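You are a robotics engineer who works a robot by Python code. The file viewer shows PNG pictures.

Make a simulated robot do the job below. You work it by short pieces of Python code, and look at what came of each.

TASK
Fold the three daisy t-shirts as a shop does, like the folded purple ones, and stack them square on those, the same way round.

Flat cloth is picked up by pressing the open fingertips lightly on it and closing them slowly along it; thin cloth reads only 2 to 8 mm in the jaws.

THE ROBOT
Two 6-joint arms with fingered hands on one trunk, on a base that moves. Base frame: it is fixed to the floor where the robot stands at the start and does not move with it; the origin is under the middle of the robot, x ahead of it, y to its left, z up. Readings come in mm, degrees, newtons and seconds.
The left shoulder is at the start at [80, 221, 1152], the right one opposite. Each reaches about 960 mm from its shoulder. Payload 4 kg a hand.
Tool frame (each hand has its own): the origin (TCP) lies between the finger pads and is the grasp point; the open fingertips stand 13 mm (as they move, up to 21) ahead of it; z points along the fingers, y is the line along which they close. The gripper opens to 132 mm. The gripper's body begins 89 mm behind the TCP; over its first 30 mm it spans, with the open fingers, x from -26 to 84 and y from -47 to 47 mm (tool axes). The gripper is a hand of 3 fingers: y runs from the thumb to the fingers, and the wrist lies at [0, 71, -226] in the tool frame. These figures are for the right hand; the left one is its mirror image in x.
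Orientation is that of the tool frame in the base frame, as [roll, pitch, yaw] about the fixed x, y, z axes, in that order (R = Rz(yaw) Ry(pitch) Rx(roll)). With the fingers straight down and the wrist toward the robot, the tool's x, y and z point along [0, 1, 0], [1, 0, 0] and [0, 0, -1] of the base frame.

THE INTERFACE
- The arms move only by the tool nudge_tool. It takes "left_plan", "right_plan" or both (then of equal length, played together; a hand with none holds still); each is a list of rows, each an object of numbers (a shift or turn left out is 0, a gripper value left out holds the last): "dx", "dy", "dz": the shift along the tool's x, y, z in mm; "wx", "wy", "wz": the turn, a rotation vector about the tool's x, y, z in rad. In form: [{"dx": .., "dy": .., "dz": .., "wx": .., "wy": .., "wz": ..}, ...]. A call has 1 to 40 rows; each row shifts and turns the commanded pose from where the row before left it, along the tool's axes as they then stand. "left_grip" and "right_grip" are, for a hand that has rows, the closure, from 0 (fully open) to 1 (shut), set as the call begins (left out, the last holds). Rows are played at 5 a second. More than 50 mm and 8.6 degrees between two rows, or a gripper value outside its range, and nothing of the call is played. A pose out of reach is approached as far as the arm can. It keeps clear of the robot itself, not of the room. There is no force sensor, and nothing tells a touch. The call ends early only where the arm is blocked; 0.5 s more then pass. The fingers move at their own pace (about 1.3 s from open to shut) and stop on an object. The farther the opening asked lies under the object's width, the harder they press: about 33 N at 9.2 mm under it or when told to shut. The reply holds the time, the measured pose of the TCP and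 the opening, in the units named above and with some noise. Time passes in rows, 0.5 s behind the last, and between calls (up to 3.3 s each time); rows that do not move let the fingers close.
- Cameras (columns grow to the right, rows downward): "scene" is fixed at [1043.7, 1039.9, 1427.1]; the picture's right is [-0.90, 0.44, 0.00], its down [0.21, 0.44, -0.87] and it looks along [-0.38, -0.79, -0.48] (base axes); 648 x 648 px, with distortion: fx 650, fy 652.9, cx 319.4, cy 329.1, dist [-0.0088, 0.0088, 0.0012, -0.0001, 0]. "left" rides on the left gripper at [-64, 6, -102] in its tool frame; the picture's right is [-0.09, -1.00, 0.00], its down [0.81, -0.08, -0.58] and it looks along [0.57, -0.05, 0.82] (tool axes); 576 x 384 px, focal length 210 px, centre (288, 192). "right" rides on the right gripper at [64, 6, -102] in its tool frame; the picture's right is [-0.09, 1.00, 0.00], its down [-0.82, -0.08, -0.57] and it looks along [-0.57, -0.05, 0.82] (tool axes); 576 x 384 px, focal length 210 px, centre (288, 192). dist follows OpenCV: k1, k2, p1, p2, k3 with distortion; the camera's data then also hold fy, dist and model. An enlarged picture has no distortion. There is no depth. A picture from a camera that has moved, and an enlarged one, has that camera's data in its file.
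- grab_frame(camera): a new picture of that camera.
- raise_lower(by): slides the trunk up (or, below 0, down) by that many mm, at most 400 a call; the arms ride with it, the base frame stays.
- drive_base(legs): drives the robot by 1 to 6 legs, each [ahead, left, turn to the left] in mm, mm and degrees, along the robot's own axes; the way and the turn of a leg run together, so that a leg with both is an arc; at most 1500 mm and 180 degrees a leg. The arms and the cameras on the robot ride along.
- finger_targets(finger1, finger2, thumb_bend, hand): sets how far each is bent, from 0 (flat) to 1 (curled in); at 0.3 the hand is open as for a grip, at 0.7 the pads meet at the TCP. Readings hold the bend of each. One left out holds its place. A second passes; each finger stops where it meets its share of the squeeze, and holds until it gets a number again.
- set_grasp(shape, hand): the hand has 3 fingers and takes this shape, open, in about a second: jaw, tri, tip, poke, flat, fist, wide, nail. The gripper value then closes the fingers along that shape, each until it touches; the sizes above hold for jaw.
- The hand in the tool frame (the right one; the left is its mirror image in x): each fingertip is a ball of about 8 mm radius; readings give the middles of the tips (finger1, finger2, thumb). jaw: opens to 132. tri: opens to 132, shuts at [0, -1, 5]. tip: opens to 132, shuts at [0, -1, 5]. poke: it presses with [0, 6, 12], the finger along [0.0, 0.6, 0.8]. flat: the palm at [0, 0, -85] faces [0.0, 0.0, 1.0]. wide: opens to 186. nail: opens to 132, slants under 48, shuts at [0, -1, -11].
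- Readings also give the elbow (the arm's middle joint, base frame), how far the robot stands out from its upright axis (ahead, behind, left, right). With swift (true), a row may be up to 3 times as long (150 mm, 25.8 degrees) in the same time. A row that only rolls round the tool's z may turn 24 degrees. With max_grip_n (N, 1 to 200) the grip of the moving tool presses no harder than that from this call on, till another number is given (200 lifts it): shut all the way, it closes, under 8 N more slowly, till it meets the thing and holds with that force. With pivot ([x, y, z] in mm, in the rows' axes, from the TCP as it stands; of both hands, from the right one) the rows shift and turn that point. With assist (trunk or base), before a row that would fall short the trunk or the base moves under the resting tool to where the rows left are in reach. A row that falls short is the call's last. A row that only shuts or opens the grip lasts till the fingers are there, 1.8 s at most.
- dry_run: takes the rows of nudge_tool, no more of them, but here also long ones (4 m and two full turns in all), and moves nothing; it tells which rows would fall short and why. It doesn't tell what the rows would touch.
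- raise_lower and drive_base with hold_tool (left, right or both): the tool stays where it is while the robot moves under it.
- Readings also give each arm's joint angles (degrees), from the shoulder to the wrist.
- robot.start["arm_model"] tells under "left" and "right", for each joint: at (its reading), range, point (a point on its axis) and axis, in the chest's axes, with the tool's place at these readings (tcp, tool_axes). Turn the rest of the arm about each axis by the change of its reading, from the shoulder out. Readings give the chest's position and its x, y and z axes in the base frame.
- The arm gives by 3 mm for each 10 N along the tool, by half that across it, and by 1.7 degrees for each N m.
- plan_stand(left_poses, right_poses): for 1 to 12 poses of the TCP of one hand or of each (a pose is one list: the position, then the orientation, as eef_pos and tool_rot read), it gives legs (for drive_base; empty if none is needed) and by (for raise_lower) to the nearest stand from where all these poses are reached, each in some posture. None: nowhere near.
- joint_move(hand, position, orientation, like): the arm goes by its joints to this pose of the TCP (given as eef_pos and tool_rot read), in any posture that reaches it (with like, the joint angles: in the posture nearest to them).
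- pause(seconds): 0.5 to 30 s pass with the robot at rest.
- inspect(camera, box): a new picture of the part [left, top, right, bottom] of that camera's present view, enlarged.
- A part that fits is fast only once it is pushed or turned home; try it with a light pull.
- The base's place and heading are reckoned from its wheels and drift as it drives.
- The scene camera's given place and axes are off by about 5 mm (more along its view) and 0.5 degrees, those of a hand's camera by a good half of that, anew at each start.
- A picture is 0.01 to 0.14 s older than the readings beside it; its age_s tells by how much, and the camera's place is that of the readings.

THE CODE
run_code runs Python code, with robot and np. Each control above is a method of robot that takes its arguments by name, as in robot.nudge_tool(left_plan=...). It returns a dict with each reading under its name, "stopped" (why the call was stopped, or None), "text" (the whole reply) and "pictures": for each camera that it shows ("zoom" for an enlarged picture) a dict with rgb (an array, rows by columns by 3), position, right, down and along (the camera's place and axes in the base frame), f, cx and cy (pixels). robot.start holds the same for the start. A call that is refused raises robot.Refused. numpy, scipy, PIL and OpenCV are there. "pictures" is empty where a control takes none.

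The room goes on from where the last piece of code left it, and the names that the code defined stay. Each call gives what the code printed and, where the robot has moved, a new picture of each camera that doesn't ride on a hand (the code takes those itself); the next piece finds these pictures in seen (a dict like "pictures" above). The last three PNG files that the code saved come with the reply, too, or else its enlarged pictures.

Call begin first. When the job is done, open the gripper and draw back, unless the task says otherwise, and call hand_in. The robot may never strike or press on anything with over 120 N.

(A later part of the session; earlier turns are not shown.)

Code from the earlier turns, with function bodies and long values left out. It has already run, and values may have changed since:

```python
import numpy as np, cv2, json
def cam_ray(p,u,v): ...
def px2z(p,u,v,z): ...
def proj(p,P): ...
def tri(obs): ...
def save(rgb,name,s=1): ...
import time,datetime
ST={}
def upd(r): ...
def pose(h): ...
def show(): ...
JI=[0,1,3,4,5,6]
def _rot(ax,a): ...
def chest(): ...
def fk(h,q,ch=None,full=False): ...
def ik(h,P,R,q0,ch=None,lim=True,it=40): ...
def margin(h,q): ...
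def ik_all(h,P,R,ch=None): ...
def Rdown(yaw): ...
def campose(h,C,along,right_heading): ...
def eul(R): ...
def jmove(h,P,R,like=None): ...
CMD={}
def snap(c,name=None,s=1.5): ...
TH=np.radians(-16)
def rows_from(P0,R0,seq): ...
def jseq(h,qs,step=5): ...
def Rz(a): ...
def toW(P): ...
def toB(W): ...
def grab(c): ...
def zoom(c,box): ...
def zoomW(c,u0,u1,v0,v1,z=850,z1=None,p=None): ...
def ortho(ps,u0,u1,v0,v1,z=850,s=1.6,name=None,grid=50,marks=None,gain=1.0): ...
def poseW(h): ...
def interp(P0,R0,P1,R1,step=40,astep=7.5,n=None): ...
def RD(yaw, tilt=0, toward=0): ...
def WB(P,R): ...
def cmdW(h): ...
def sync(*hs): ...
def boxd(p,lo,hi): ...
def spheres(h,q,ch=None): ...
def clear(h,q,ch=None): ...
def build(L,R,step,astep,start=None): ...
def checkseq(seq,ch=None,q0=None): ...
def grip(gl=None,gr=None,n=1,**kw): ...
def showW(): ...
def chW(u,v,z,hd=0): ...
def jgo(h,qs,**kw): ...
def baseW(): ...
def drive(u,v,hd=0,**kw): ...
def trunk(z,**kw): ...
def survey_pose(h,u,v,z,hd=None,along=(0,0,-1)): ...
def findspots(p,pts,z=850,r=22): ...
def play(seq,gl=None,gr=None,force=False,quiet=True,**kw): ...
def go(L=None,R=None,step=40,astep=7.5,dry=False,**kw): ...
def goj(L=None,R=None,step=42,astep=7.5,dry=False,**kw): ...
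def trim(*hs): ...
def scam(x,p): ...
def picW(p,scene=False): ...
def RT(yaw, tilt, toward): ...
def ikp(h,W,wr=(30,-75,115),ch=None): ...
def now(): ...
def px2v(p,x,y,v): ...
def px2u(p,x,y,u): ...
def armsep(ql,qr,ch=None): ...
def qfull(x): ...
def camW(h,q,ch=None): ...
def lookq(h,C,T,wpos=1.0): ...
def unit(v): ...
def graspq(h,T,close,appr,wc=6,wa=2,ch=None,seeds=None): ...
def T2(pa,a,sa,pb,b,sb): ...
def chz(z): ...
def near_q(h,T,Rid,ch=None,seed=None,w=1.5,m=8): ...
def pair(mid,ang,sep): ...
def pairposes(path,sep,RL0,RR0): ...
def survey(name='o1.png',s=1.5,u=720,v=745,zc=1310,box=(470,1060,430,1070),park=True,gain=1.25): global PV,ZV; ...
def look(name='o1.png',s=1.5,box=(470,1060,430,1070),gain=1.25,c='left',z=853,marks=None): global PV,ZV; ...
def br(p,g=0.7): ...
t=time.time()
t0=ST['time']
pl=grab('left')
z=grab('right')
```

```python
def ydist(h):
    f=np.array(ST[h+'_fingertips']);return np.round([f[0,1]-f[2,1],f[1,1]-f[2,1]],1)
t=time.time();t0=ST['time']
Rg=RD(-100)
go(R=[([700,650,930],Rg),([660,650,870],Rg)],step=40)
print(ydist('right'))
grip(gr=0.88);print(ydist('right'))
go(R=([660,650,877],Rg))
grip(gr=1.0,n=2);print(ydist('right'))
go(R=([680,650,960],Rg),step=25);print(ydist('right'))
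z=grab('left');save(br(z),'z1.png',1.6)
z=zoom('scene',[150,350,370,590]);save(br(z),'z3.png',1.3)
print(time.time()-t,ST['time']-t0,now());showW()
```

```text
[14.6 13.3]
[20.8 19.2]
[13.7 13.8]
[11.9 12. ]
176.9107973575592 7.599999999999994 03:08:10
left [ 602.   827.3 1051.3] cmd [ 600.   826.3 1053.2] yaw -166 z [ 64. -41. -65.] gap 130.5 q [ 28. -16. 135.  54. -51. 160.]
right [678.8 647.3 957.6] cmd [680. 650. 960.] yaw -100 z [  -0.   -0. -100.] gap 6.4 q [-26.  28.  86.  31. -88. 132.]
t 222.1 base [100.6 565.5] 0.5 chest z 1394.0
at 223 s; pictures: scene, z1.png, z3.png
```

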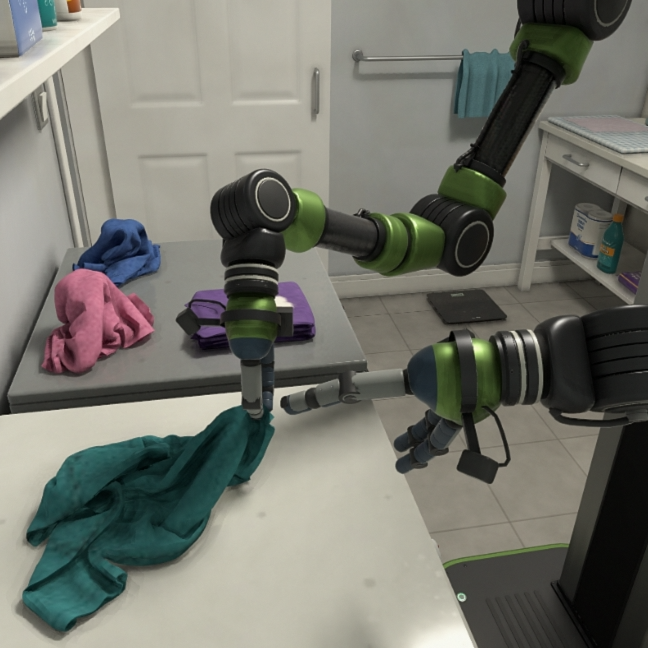

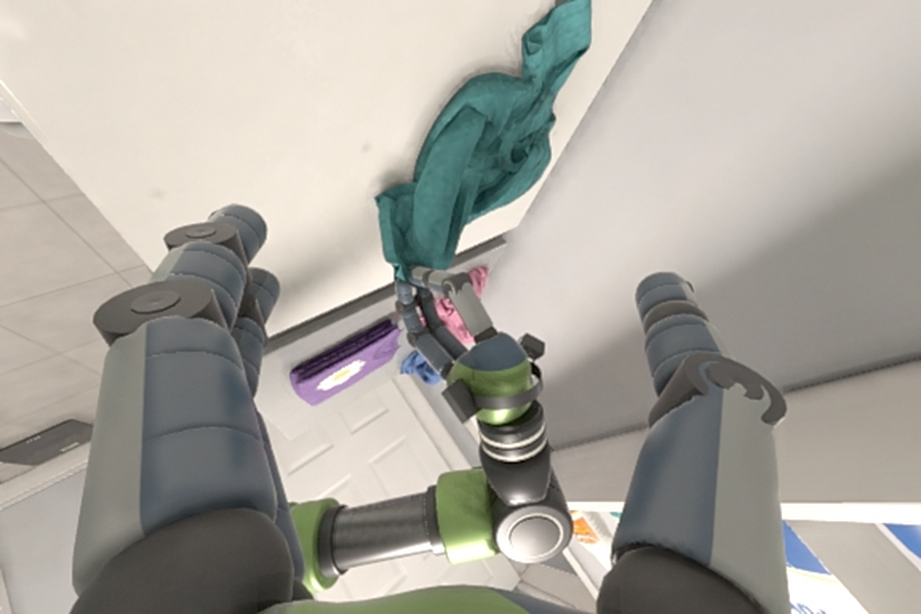

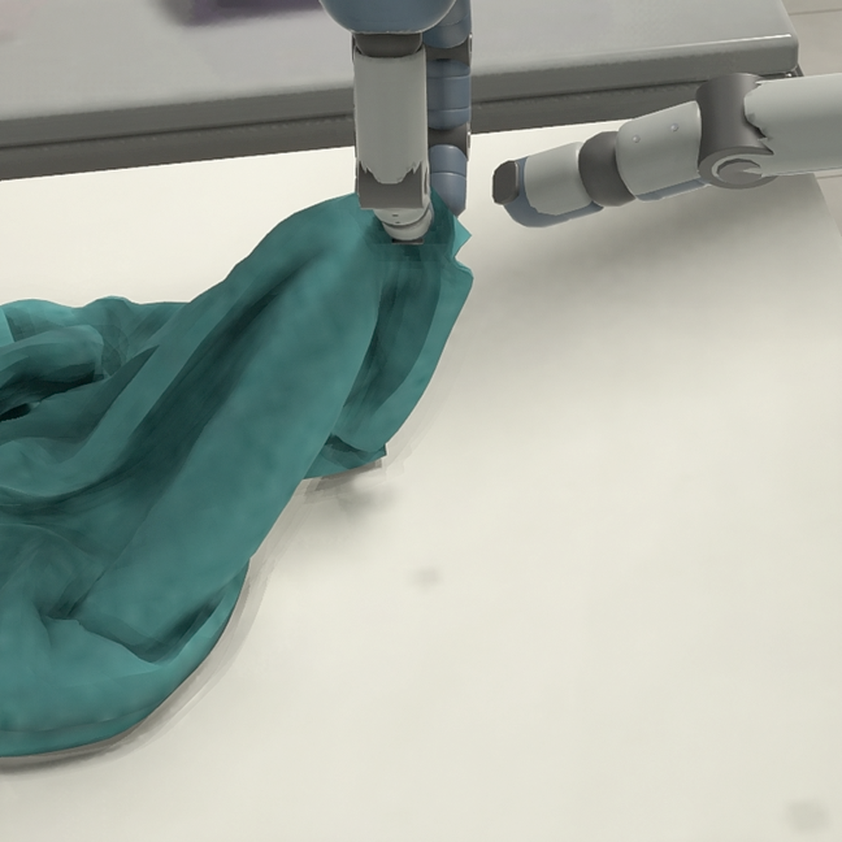

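```python
t=time.time();t0=ST['time']
goj(R=([740,620,1090],RD(-135,18,-45)),step=45,quiet=False)
print(ydist('right'))
z=grab('left');save(br(z),'z1.png',1.6)
z=zoom('scene',[110,270,370,590]);save(br(z),'z3.png',1.3)
print(time.time()-t,ST['time']-t0,now());showW()
```

```text
check True {'right': {'n': 6, 'err': 0.0, 'margin': (14, 5), 'clear': (103, 'cam/shelf'), 'q': [-30, 36, 0, 95, -4, -87, 158]}}
[11.9 11.9]
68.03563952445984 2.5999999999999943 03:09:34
left [ 602.   827.5 1051.2] cmd [ 600.   826.3 1053.2] yaw -166 z [ 64. -41. -65.] gap 130.5 q [ 28. -16. 135.  54. -51. 160.]
right [ 739.2  620.9 1089.2] cmd [ 740.  620. 1090.] yaw -135 z [ 22. -22. -95.] gap 6.3 q [-31.  35.  96.  -4. -88. 158.]
t 224.7 base [100.5 565.5] 0.5 chest z 1394.0
at 226 s; pictures: scene, z1.png, z3.png
```

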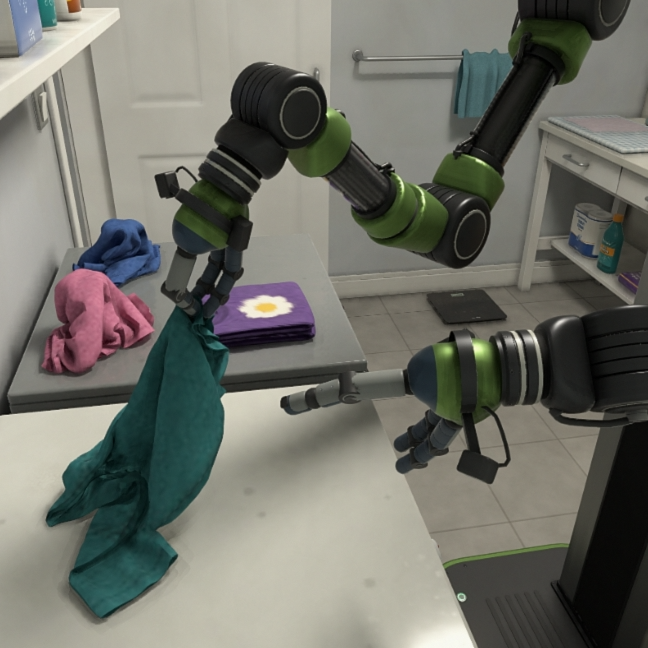

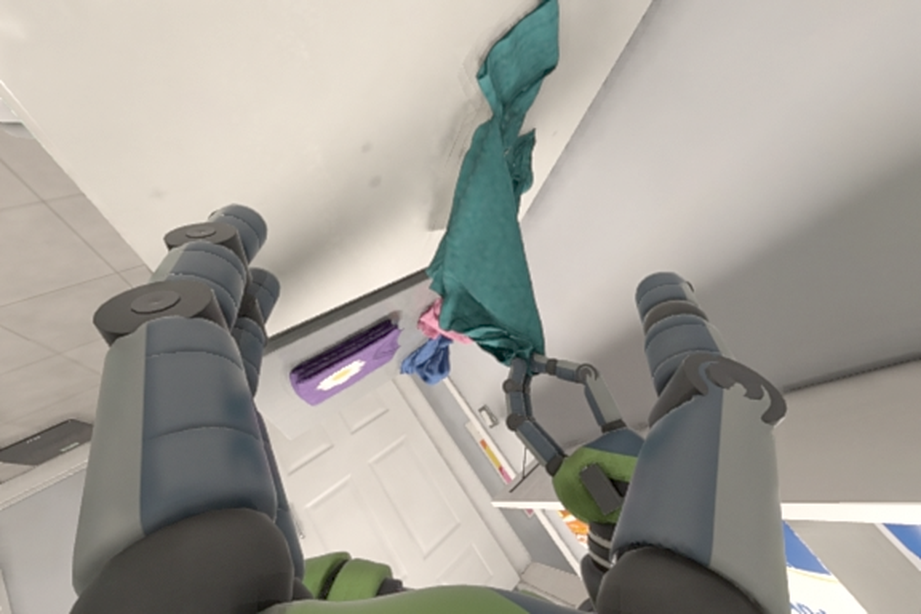

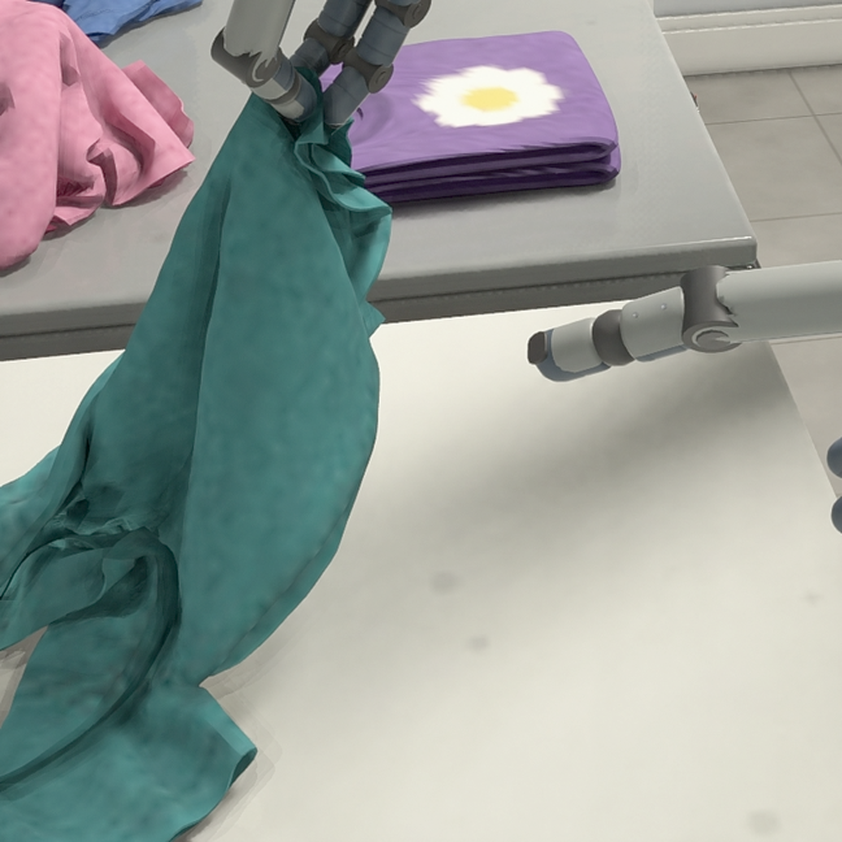

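```python
z=zoom('left',[260,170,360,250]);save(br(z,.6),'z1.png',1.6)
z=zoom('scene',[50,440,170,560]);save(br(z,.6),'z3.png',1.3)
z=grab('right');save(br(z,.7),'z2.png',1.6)
```

```text
at 226 s; pictures: z1.png, z3.png, z2.png
```

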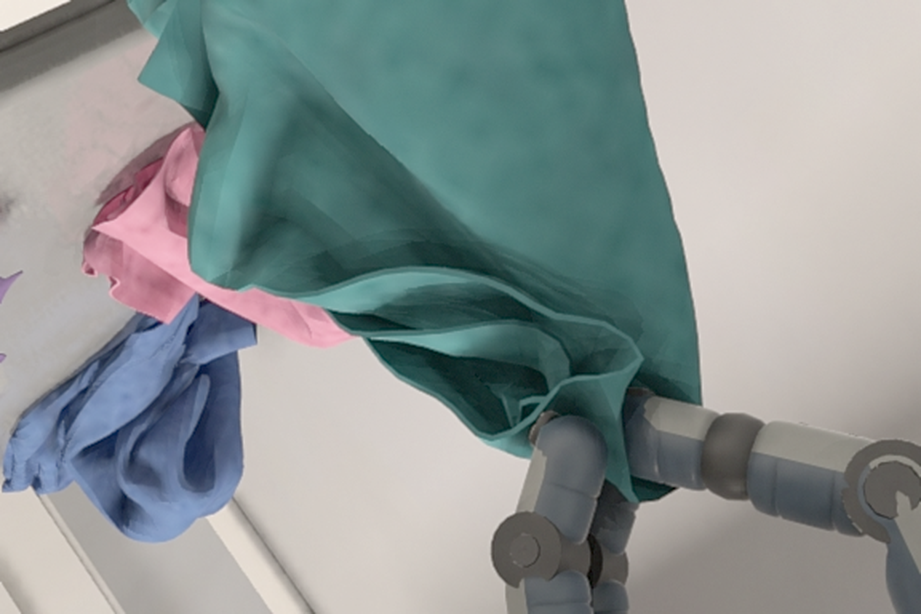

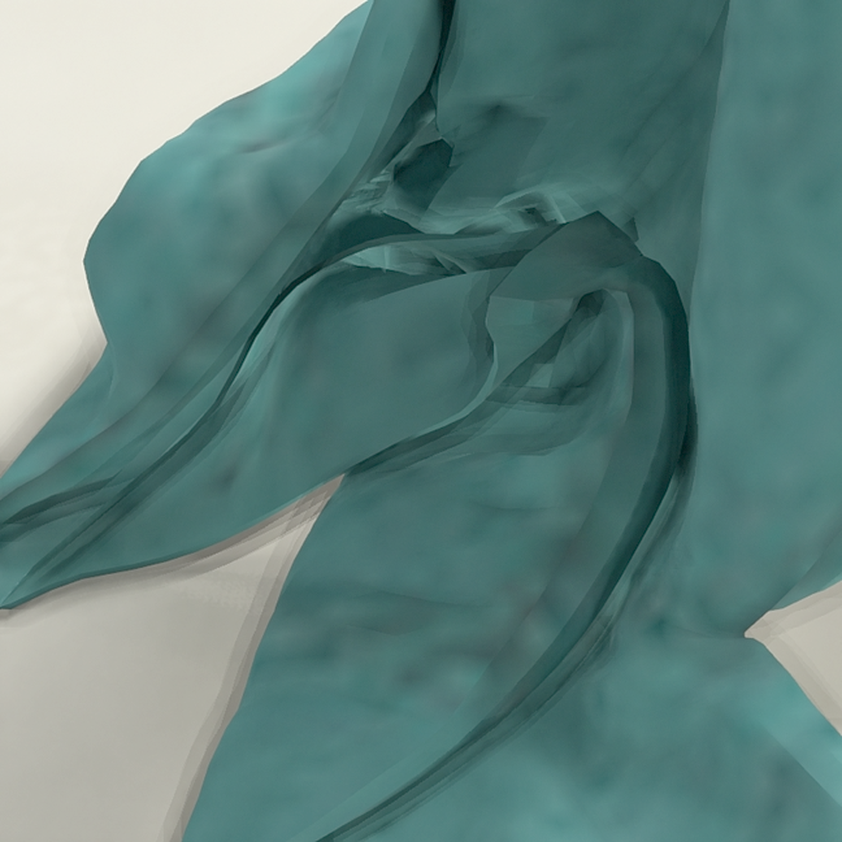

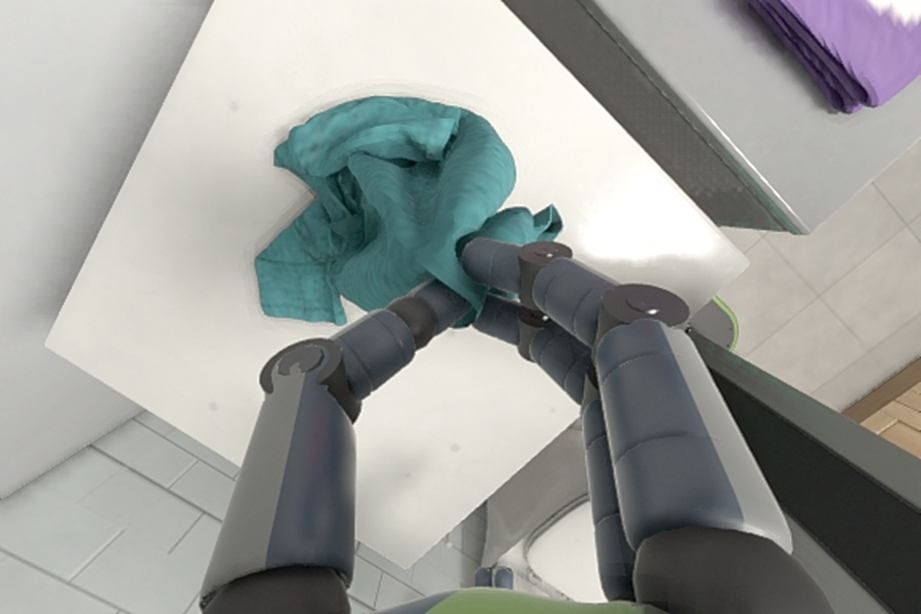

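```python
t=time.time();t0=ST['time']
qr=ikp('right',[690,640,1340],(5,-85,150));print(np.round(qr))
goj(R=qr,step=48,quiet=False)
def shake(hs,d,n=2,**kw):
    seq={}
    for h in hs:
        P,R=CMD[h];D=Rz(TH)@np.array(d,float)
        seq[h]=[(P+D,R),(P,R)]*n+[(P,R)]
    return play(seq,swift=True,**kw)
shake(['right'],[0,0,-110],2)
print(ydist('right'))
z=grab('left');save(br(z),'z1.png',1.6)
print(time.time()-t,ST['time']-t0,now());showW()
```

```text
[-32.  39.   0. 128.   5. -85. 150.]
check True {'right': {'n': 6, 'err': 0.0, 'margin': (16, 0), 'clear': (70, 'cam/shelf'), 'q': [-32, 39, 0, 128, 5, -85, 150]}}
[11.9 11.9]
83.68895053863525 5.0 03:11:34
left [ 600.6  827.5 1052. ] cmd [ 600.   826.3 1053.2] yaw -167 z [ 64. -41. -65.] gap 130.5 q [ 28. -16. 135.  54. -51. 160.]
right [ 688.1  636.8 1337.7] cmd [ 690.  640. 1340.] yaw -115 z [ 73.  17. -66.] gap 6.0 q [-32.  38. 129.   5. -85. 150.]
t 229.7 base [100.6 565.5] 0.5 chest z 1392.7
at 231 s; pictures: scene, z1.png
```

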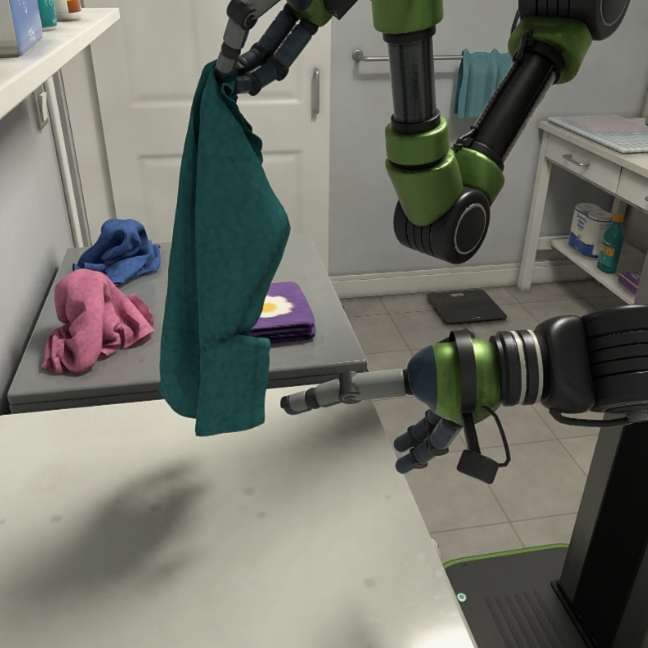

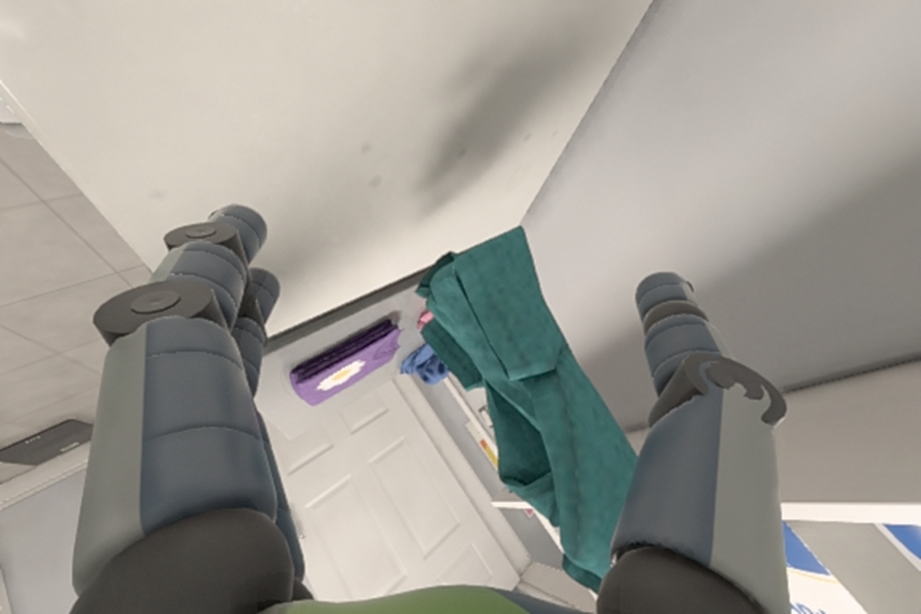

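```python
t=time.time();t0=ST['time']
z=zoom('right',[170,130,410,384]);save(br(z,.6),'z2.png',1.6)
ql=lookq('left',[500,860,1290],[660,630,1230]);print(np.round(ql),camW('left',ql)[0],toW(fk('left',ql)[0]),clear('left',ql),armsep(ql,ST['right_joint angles']))
goj(L=ql,step=48,astep=8.3)
z=grab('left');save(br(z),'z1.png',1.6)
print(time.time()-t,ST['time']-t0,now());showW()
```

```text
[ 31.   6.   0. 135.  90. -64. 155.] [ 598.4  894.6 1267. ] [ 612.2  775.1 1258.9] (211, 'thumb/shelf') (143, 'tip/tip')
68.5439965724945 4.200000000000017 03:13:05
left [ 613.   775.2 1258.5] cmd [ 612.2  775.1 1258.9] yaw 170 z [ 57. -76. -31.] gap 130.5 q [ 31.   5. 135.  90. -64. 154.]
right [ 688.7  639.  1338.6] cmd [ 690.  640. 1340.] yaw -115 z [ 73.  16. -66.] gap 6.0 q [-32.  38. 129.   5. -85. 150.]
t 233.9 base [100.6 565.5] 0.5 chest z 1394.5
at 234 s; pictures: scene, z2.png, z1.png
```

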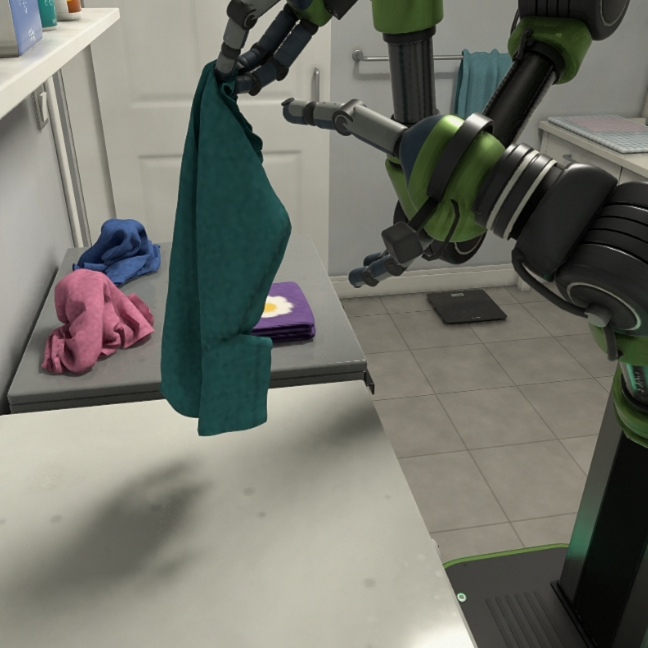

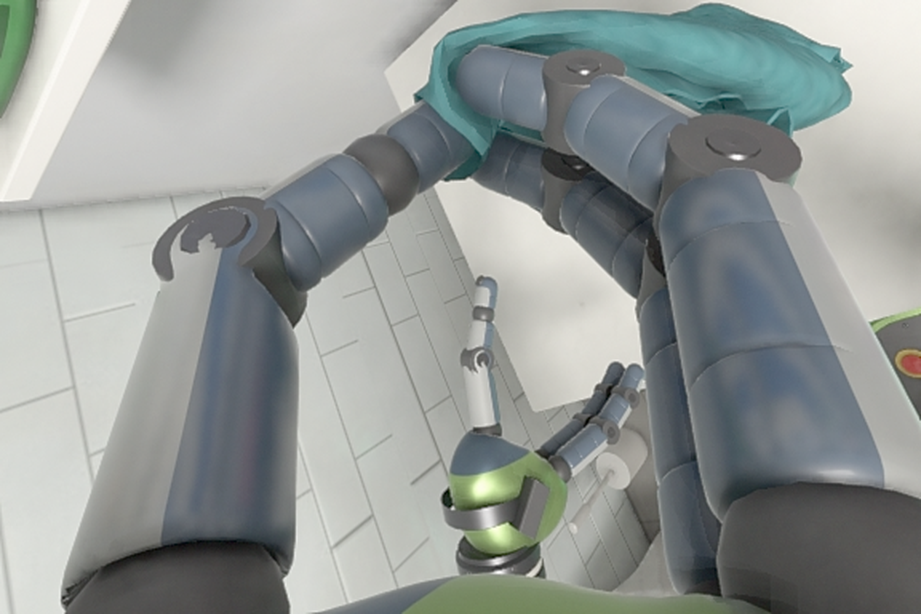

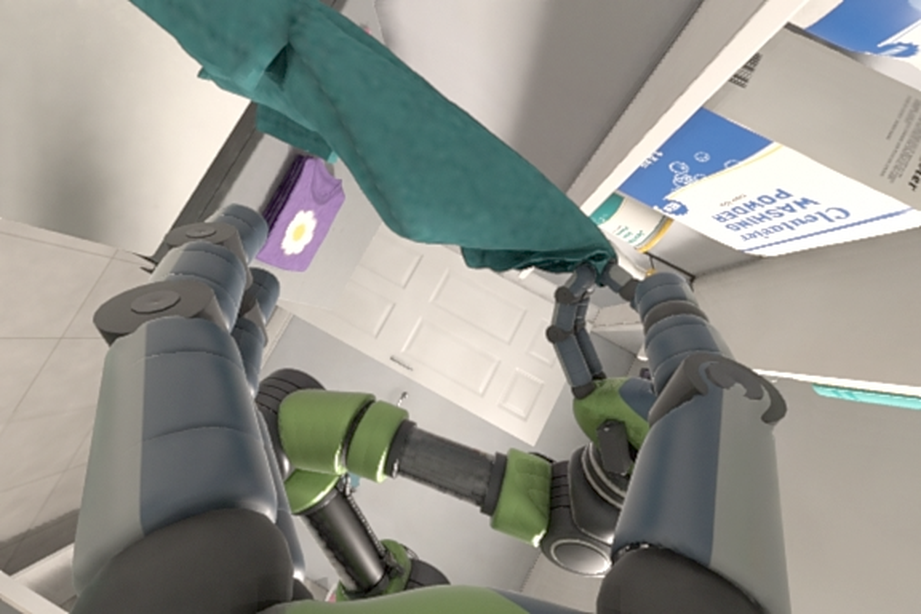

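```python
t=time.time();t0=ST['time']
R0=cmdW('right')[1]
def path1(h,pts,Rid,w=1.5):
    out=[];q=None
    for i,P in enumerate(pts):
        Ri=Rid[i] if isinstance(Rid,list) else Rid
        q,R,e,a=near_q(h,P,Ri,None,q,w)
        if e>2: print('miss',P,e)
        out.append((np.array(P,float),R))
    return out
goj(L=[55,10,0,120,40,-85,130],step=48,astep=8.3)
wp=path1('right',[(720,800,1310),(720,900,1260),(710,760,1100),(690,530,890)],[R0,R0,RD(-105,30,10),RD(-100,10,0)])
go(R=wp,step=42,quiet=False)
print(ydist('right'),time.time()-t,ST['time']-t0,now());showW()
```

```text
check True {'right': {'n': 21, 'err': 0.0, 'margin': (8, 6), 'clear': (73, 'fing/tops'), 'q': [-14, 15, 0, 92, 34, -82, 113]}}
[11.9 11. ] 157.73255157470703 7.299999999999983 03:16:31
left [ 539.6 1145.7 1030.8] cmd [ 538.4 1146.  1032.9] yaw 175 z [ 30.  19. -93.] gap 130.5 q [ 55.  10. 120.  40. -85. 130.]
right [690.2 529.2 889. ] cmd [690. 530. 890.] yaw -100 z [ 18.  -1. -98.] gap 6.0 q [-14.  15.  93.  34. -82. 113.]
t 241.2 base [100.6 565.5] 0.5 chest z 1395.2
at 241 s; pictures: scene
```

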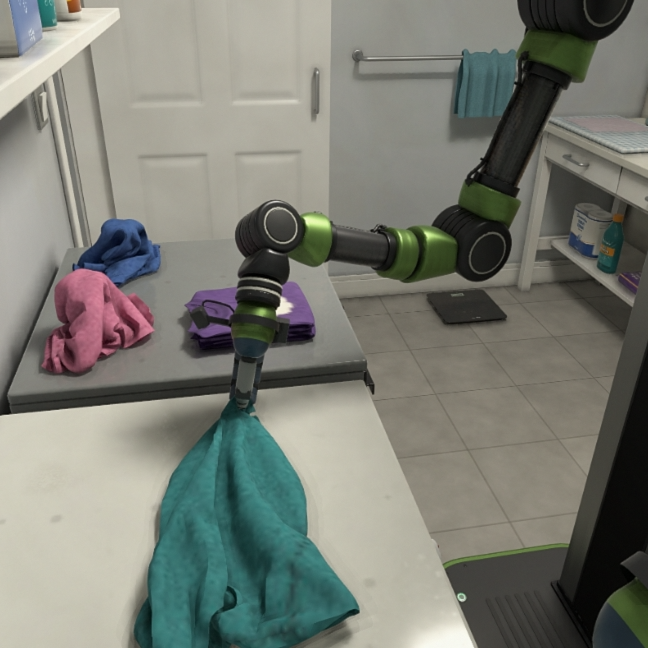

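```python
t=time.time();t0=ST['time']
wp=path1('right',[(690,560,930),(700,680,950)],[RD(-75,10,0),RD(-55,15,0)])
go(R=wp,step=35,quiet=False)
z=grab('right');save(br(z,.7),'z2.png',1.6)
print(ydist('right'),time.time()-t,ST['time']-t0,now());showW()
```

```text
check True {'right': {'n': 8, 'err': 0.0, 'margin': (16, 3), 'clear': (84, 'fing/tops'), 'q': [-29, 33, 0, 77, 33, -99, 88]}}
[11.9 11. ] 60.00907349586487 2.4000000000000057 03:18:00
left [ 539.6 1145.7 1030.8] cmd [ 538.4 1146.  1032.9] yaw 175 z [ 30.  19. -93.] gap 130.5 q [ 55.  10. 120.  40. -85. 130.]
right [699.3 680.8 948.2] cmd [700. 680. 950.] yaw -56 z [ 26.   0. -96.] gap 5.7 q [ -29.   32.   78.   33. -100.   88.]
t 243.6 base [100.6 565.5] 0.5 chest z 1393.6
at 244 s; pictures: scene, z2.png
```

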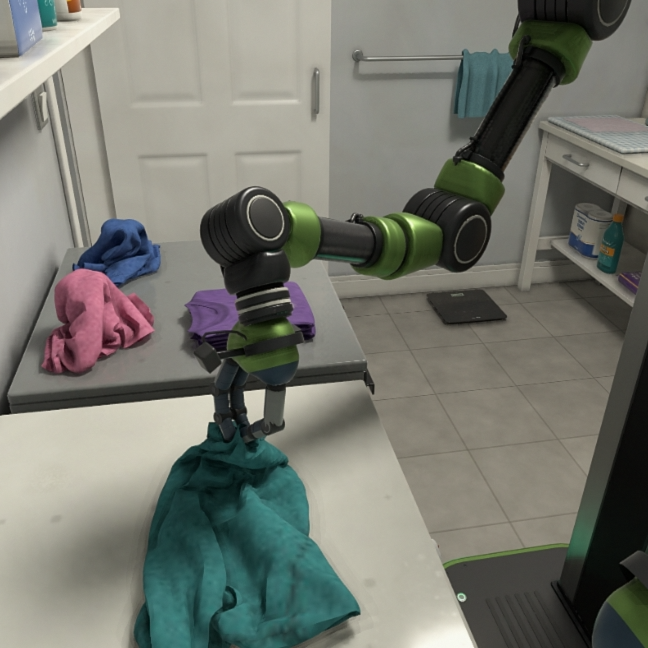

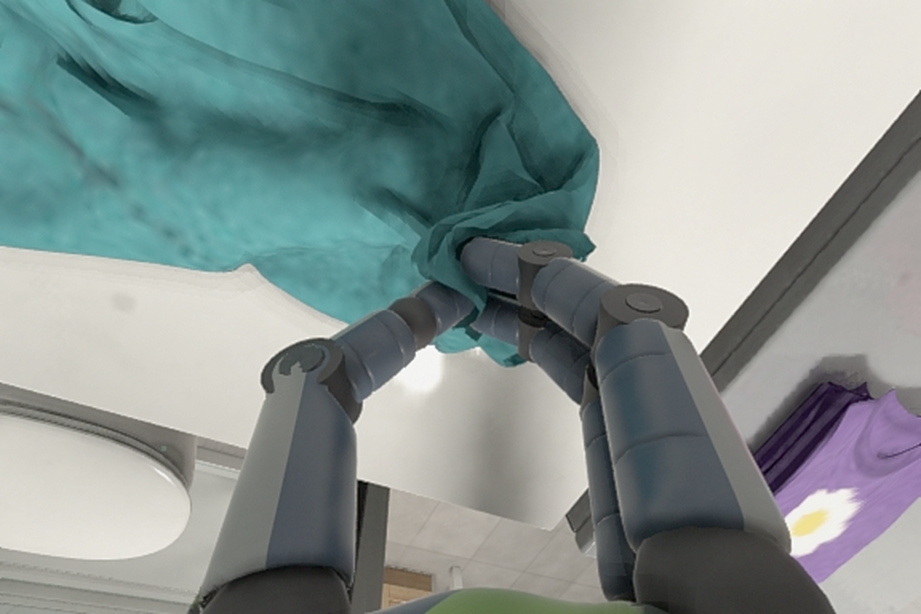

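```python
t=time.time();t0=ST['time']
wp=path1('right',[(690,560,885)],[RD(-60,10,0)])
go(R=wp,step=40)
P,R=cmdW('right')
go(R=[(P,R),(P,R),(P,R),(P+[0,0,30],R),(P+[0,-20,130],R)],gr=0.4,step=35)
print(time.time()-t,ST['time']-t0)
trunk(1450)
survey();print(time.time()-t,ST['time']-t0,now());showW()
```

```text
check False {'right': {'n': 7, 'err': 22.2, 'margin': (0, 6), 'clear': (68, 'thumb/tops'), 'q': [-14, 29, 0, 94, 42, -115, 94]}}
Traceback (most recent call last):
  File "code64", line 6, in <module>
    go(R=[(P,R),(P,R),(P,R),(P+[0,0,30],R),(P+[0,-20,130],R)],gr=0.4,step=35)
    ~~^^^^^^^^^^^^^^^^^^^^^^^^^^^^^^^^^^^^^^^^^^^^^^^^^^^^^^^^^^^^^^^^^^^^^^^
  File "code19", line 27, in go
    return play(seq,**kw)
  File "code19", line 6, in play
    if not ok and not force: raise RuntimeError('not played')
                             ^^^^^^^^^^^^^^^^^^^^^^^^^^^^^^^^
RuntimeError: not played
at 246 s; pictures: scene
```

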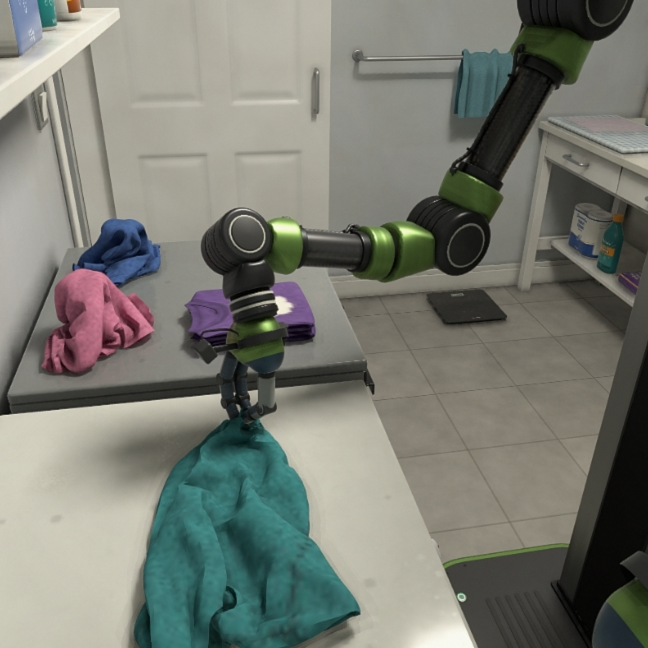

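```python
t=time.time();t0=ST['time']
grip(gr=0.4)
trunk(1480)
print(time.time()-t,ST['time']-t0)
survey();print(time.time()-t,ST['time']-t0,now());showW()
```

```text
39.201921463012695 2.5999999999999943
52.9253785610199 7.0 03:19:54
left [ 722.5  745.9 1191.9] cmd [ 725.2  745.2 1189.6] yaw 101 z [ 56.  14. -82.] gap 186.1 q [  -1.   19.  123.   31. -100.  105.]
right [ 660.3   84.3 1117.1] cmd [ 661.8   87.4 1116.8] yaw -143 z [ 27. -42. -87.] gap 78.3 q [ 31.  15. 116.  25. -90. 110.]
t 252.5 base [100.6 565.5] 0.5 chest z 1475.6
at 253 s; pictures: scene, o1.png
```

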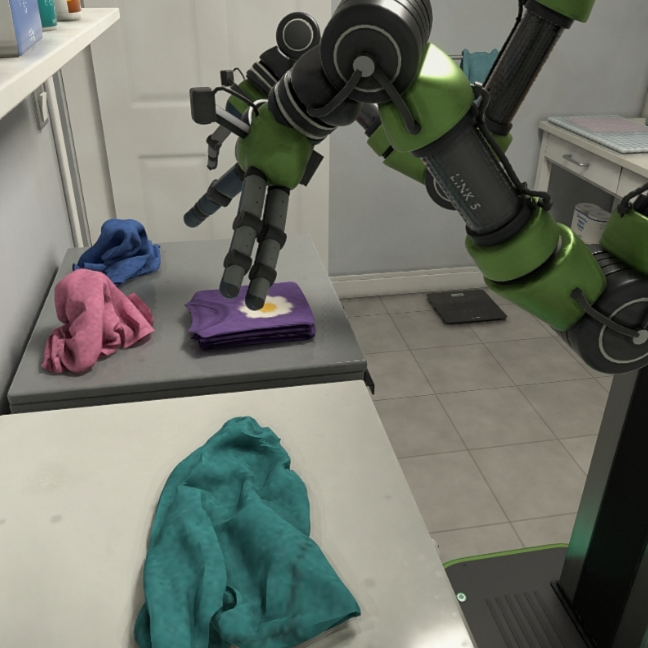

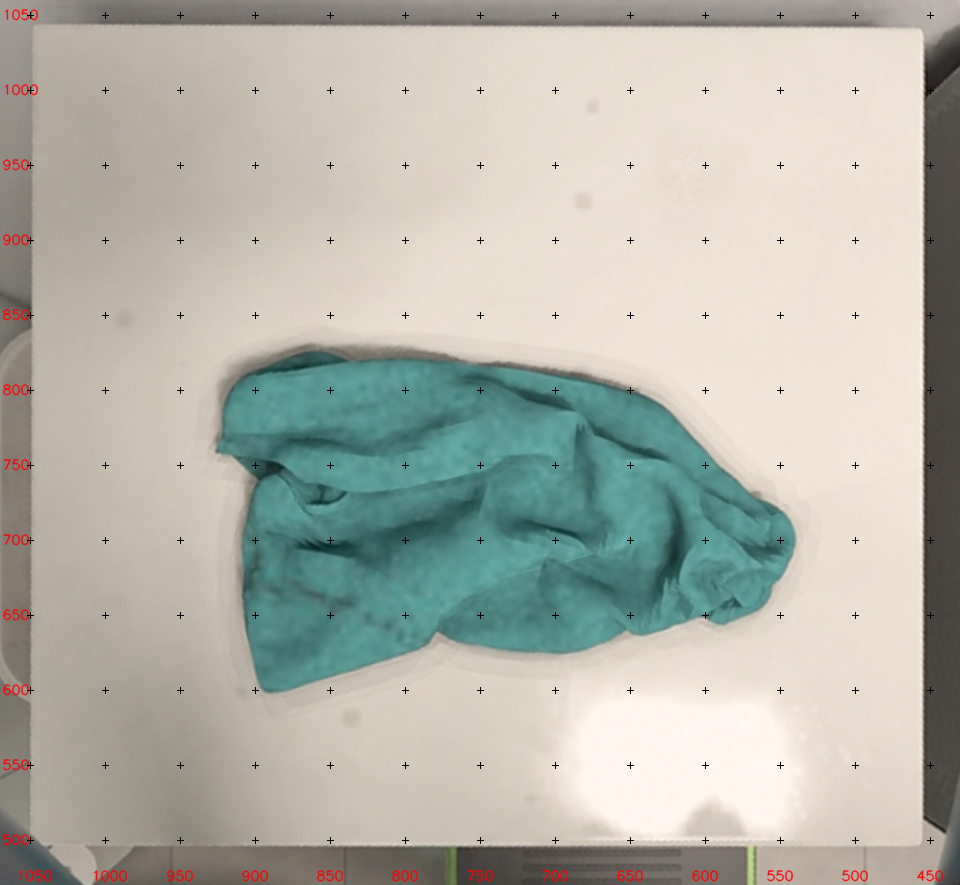

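```python
t=time.time();t0=ST['time']
z=zoomW('left',680,800,790,940,860,None,PV);save(br(z,.7),'z1.png',1.6)
ql=lookq('left',[720,1060,960],[738,840,862],2);print(np.round(ql),camW('left',ql)[0],toW(fk('left',ql)[0]),np.round(Rz(TH).T@fk('left',ql)[1]*100),clear('left',ql))
for hd in(0,180):
    for al in([0,-1,-.5],[0.2,-1,-.6]):
        P,R=campose('left',[720,1060,950],al,hd);print(hd,P,np.round(R[:,2]*100),[(np.round(q[JI]).astype(int).tolist(),clear('left',q)) for q in ik_all('left',*WB(P,R))])
```

```text
[ 34.  28.   0.  54.  66. -69. 134.] [ 720.1 1060.   960.1] [727.8 944.7 925.6] [[-20. -97.  13.]
 [-76.   6. -65.]
 [ 62. -23. -75.]] (85, 'fing/tops')
0 [721.2 954.5 891.6] [  0. -47. -88.] [([31, 28, 55, -131, 66, -39], (67, 'fing/tops')), ([31, 28, 55, 49, -66, 141], (67, 'fing/tops'))]
0 [741.6 961.  884.7] [ 14. -40. -91.] [([29, 25, 60, -133, 55, -36], (58, 'fing/tops')), ([29, 25, 60, 47, -55, 144], (58, 'fing/tops'))]
180 [718.8 950.  900.7] [ -0. -99.  15.] []
180 [739.2 955.4 893.2] [ 14. -99.   8.] []
at 253 s; pictures: z1.png
```

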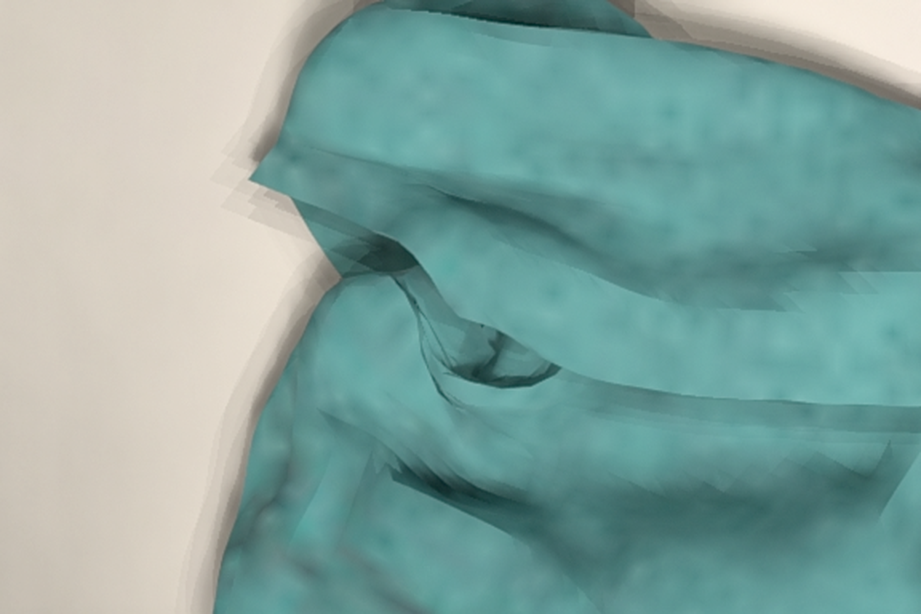

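```python
t=time.time();t0=ST['time']
ql=lookq('left',[720,1090,945],[738,840,870],2);print(np.round(ql),camW('left',ql)[0],toW(fk('left',ql)[0]),clear('left',ql))
upd(robot.set_grasp(shape='jaw',hand='left'))
goj(L=ql,step=48,astep=8.3,quiet=False)
p=grab('left');save(br(p),'left.png',1.5)
z=zoomW('left',670,800,830,920,850,900,p);save(br(z,.6),'z1.png',1.6)
print(time.time()-t,ST['time']-t0,now())
```

```text
[ 37.  40.   0.  31.  66. -70. 137.] [ 720.2 1090.1  945. ] [729.9 971.5 925.5] (80, 'cam/tops')
check True {'left': {'n': 16, 'err': 0.0, 'margin': (17, 0), 'clear': (58, 'cam/shelf'), 'q': [37, 40, 0, 31, 66, -70, 137]}}
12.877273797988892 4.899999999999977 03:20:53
at 257 s; pictures: scene, left.png, z1.png
```

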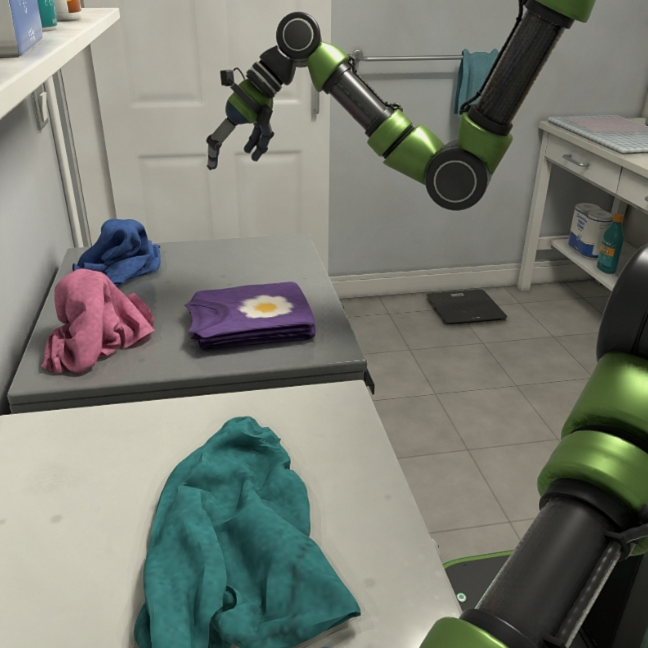

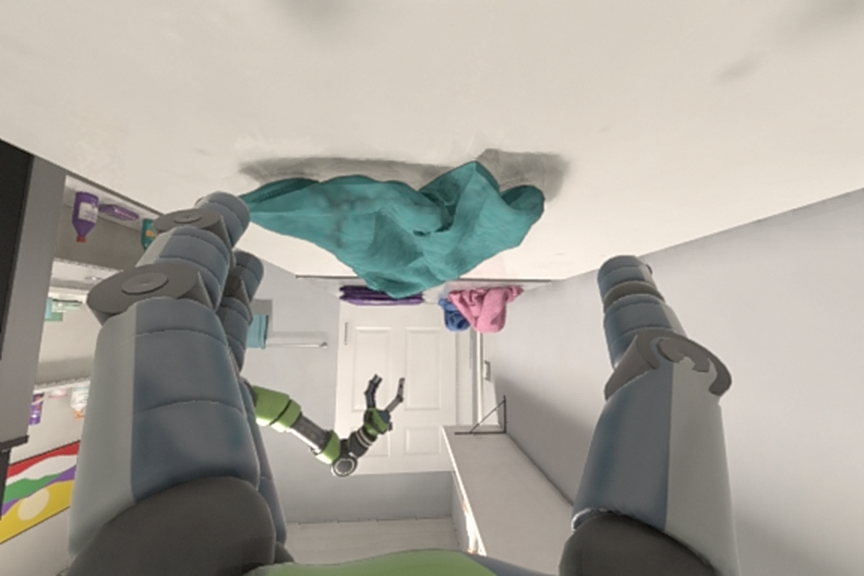

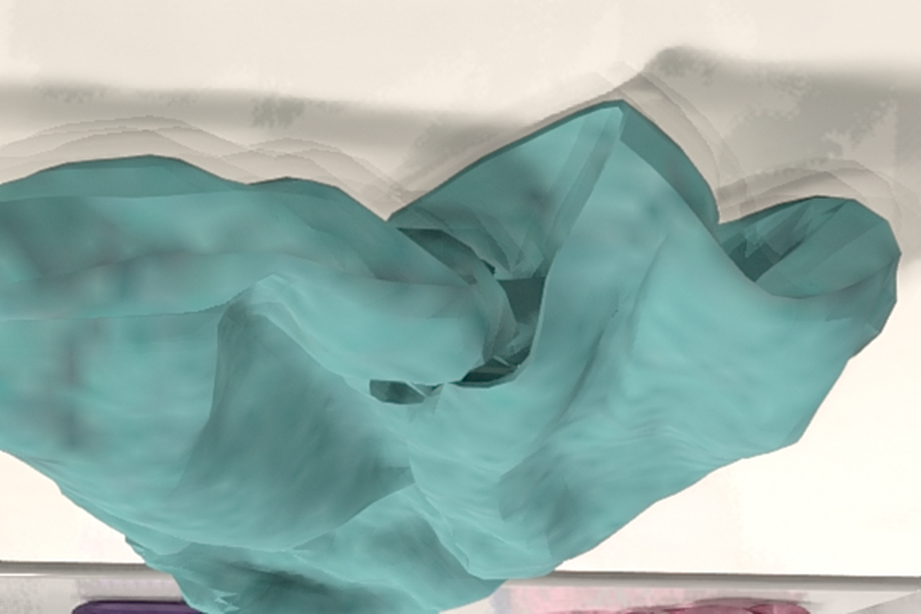

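```python
t=time.time();t0=ST['time']
goj(L=[40,15,0,110,35,-85,120],step=48,astep=8.3)
goj(R=lookq('right',[560,520,1080],[660,610,860],1.5),gr=0.0,step=48,astep=8.3,quiet=False)
p=grab('right');z=zoomW('right',610,750,530,700,850,890,p);save(br(z,.7),'z1.png',1.6)
ortho([p,z],590,770,510,740,858,4,'o1.png',gain=1.3)
print(time.time()-t,ST['time']-t0,now())
```

```text
check True {'right': {'n': 13, 'err': 0.0, 'margin': (12, 12), 'clear': (123, 'fing/tops'), 'q': [-16, -16, 0, 110, 63, -52, 58]}}
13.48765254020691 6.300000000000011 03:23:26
at 264 s; pictures: scene, z1.png, o1.png
```

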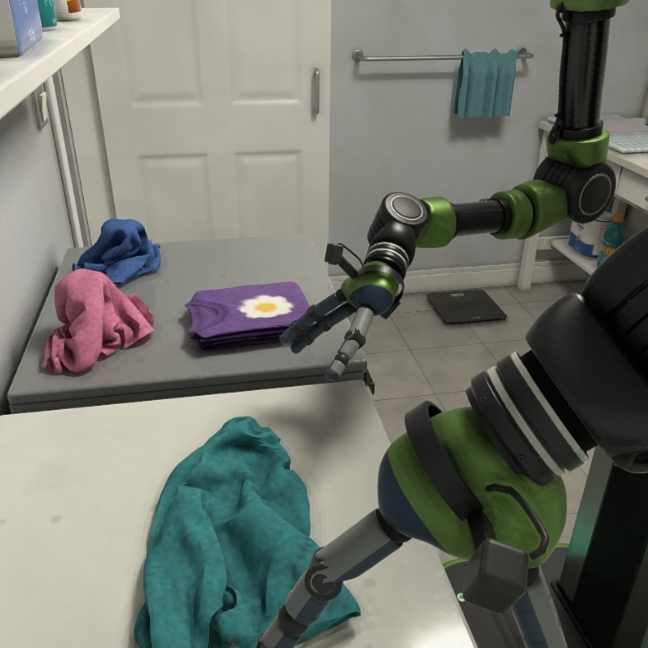

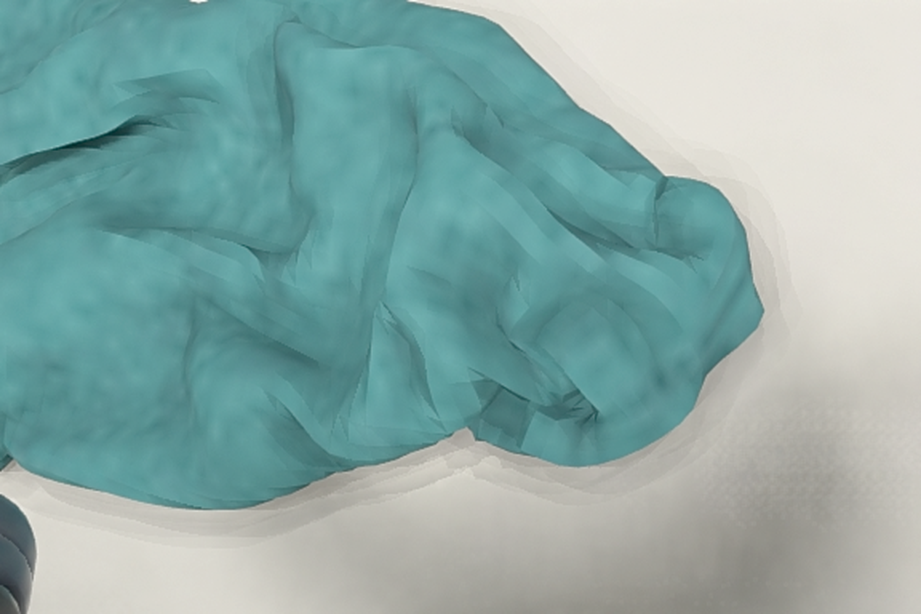

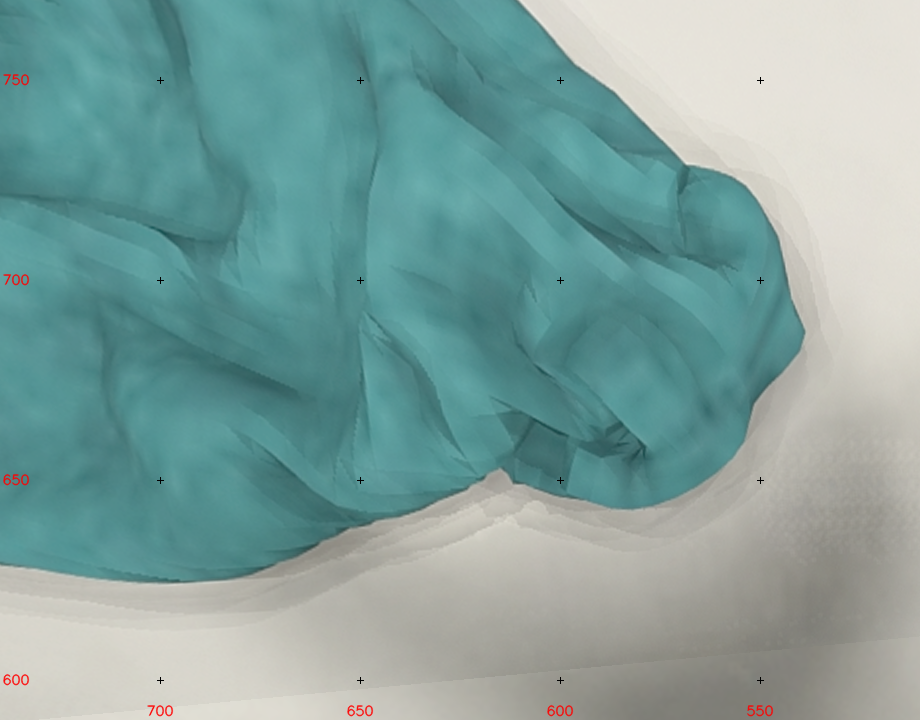

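```python
t=time.time();t0=ST['time']
def pinch(L=None,R=None,g=0.62,z=865.5,up=45,fast=True,n=5,force=12):
    # L,R: (u,v,Rw); come down from 'up' mm above with the jaws part open, press lightly, close
    a={k:w for k,w in(('L',L),('R',R)) if w is not None}
    gk={('gl' if k=='L' else 'gr'):g for k in a}
    zz=lambda w:(w[3] if len(w)>3 else z)
    goj(**{k:([w[0],w[1],zz(w)+up],w[2]) for k,w in a.items()},step=48,astep=8.3,**gk)
    go(**{k:([w[0],w[1],zz(w)],w[2]) for k,w in a.items()},step=18)
    grip(**{k:1.0 for k in gk},n=n,max_grip_n=force)
    for k in a:
        h='left' if k=='L' else 'right';print(h,poseW(h)[0],ydist(h),ST[h+'_finger_gap'])
goj(R=[15,15,0,120,35,-85,110],step=48,astep=8.3)
trunk(1420)
pinch(L=(680,882,RD(92)),z=867)
go(L=([680,870,960],RD(92,10,0)),step=35)
print(ydist('left'))
ql,R,e,a=near_q('left',[700,790,1370],RD(15,60,0));print(np.round(ql),e,a)
trunk(1530)
goj(L=ql,step=48,astep=8.3,quiet=False)
print(ydist('left'),time.time()-t,ST['time']-t0,now());showW()
```

```text
left [682.4 881.8 866.7] [19.3 17. ] 0.2
[18.  15.3]
[  18.   23.    0.  139.   50. -107.   23.] 0.006000241593947085 40.84538097878325
check True {'left': {'n': 14, 'err': 0.0, 'margin': (5, 0), 'clear': (64, 'tip/shelf'), 'q': [18, 23, 0, 139, 50, -107, 23]}}
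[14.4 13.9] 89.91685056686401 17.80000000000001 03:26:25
left [ 698.   788.8 1479. ] cmd [ 699.7  788.7 1476.9] yaw 83 z [ 96. -25.   9.] gap 0.2 q [  18.   24.  140.   50. -108.   24.]
right [ 731.4  256.4 1221.8] cmd [ 731.   257.6 1221.8] yaw -122 z [ 56. -20. -80.] gap 131.9 q [ 15.  15. 121.  35. -85. 110.]
t 281.5 base [100.5 565.5] 0.5 chest z 1528.3
at 282 s; pictures: scene
```

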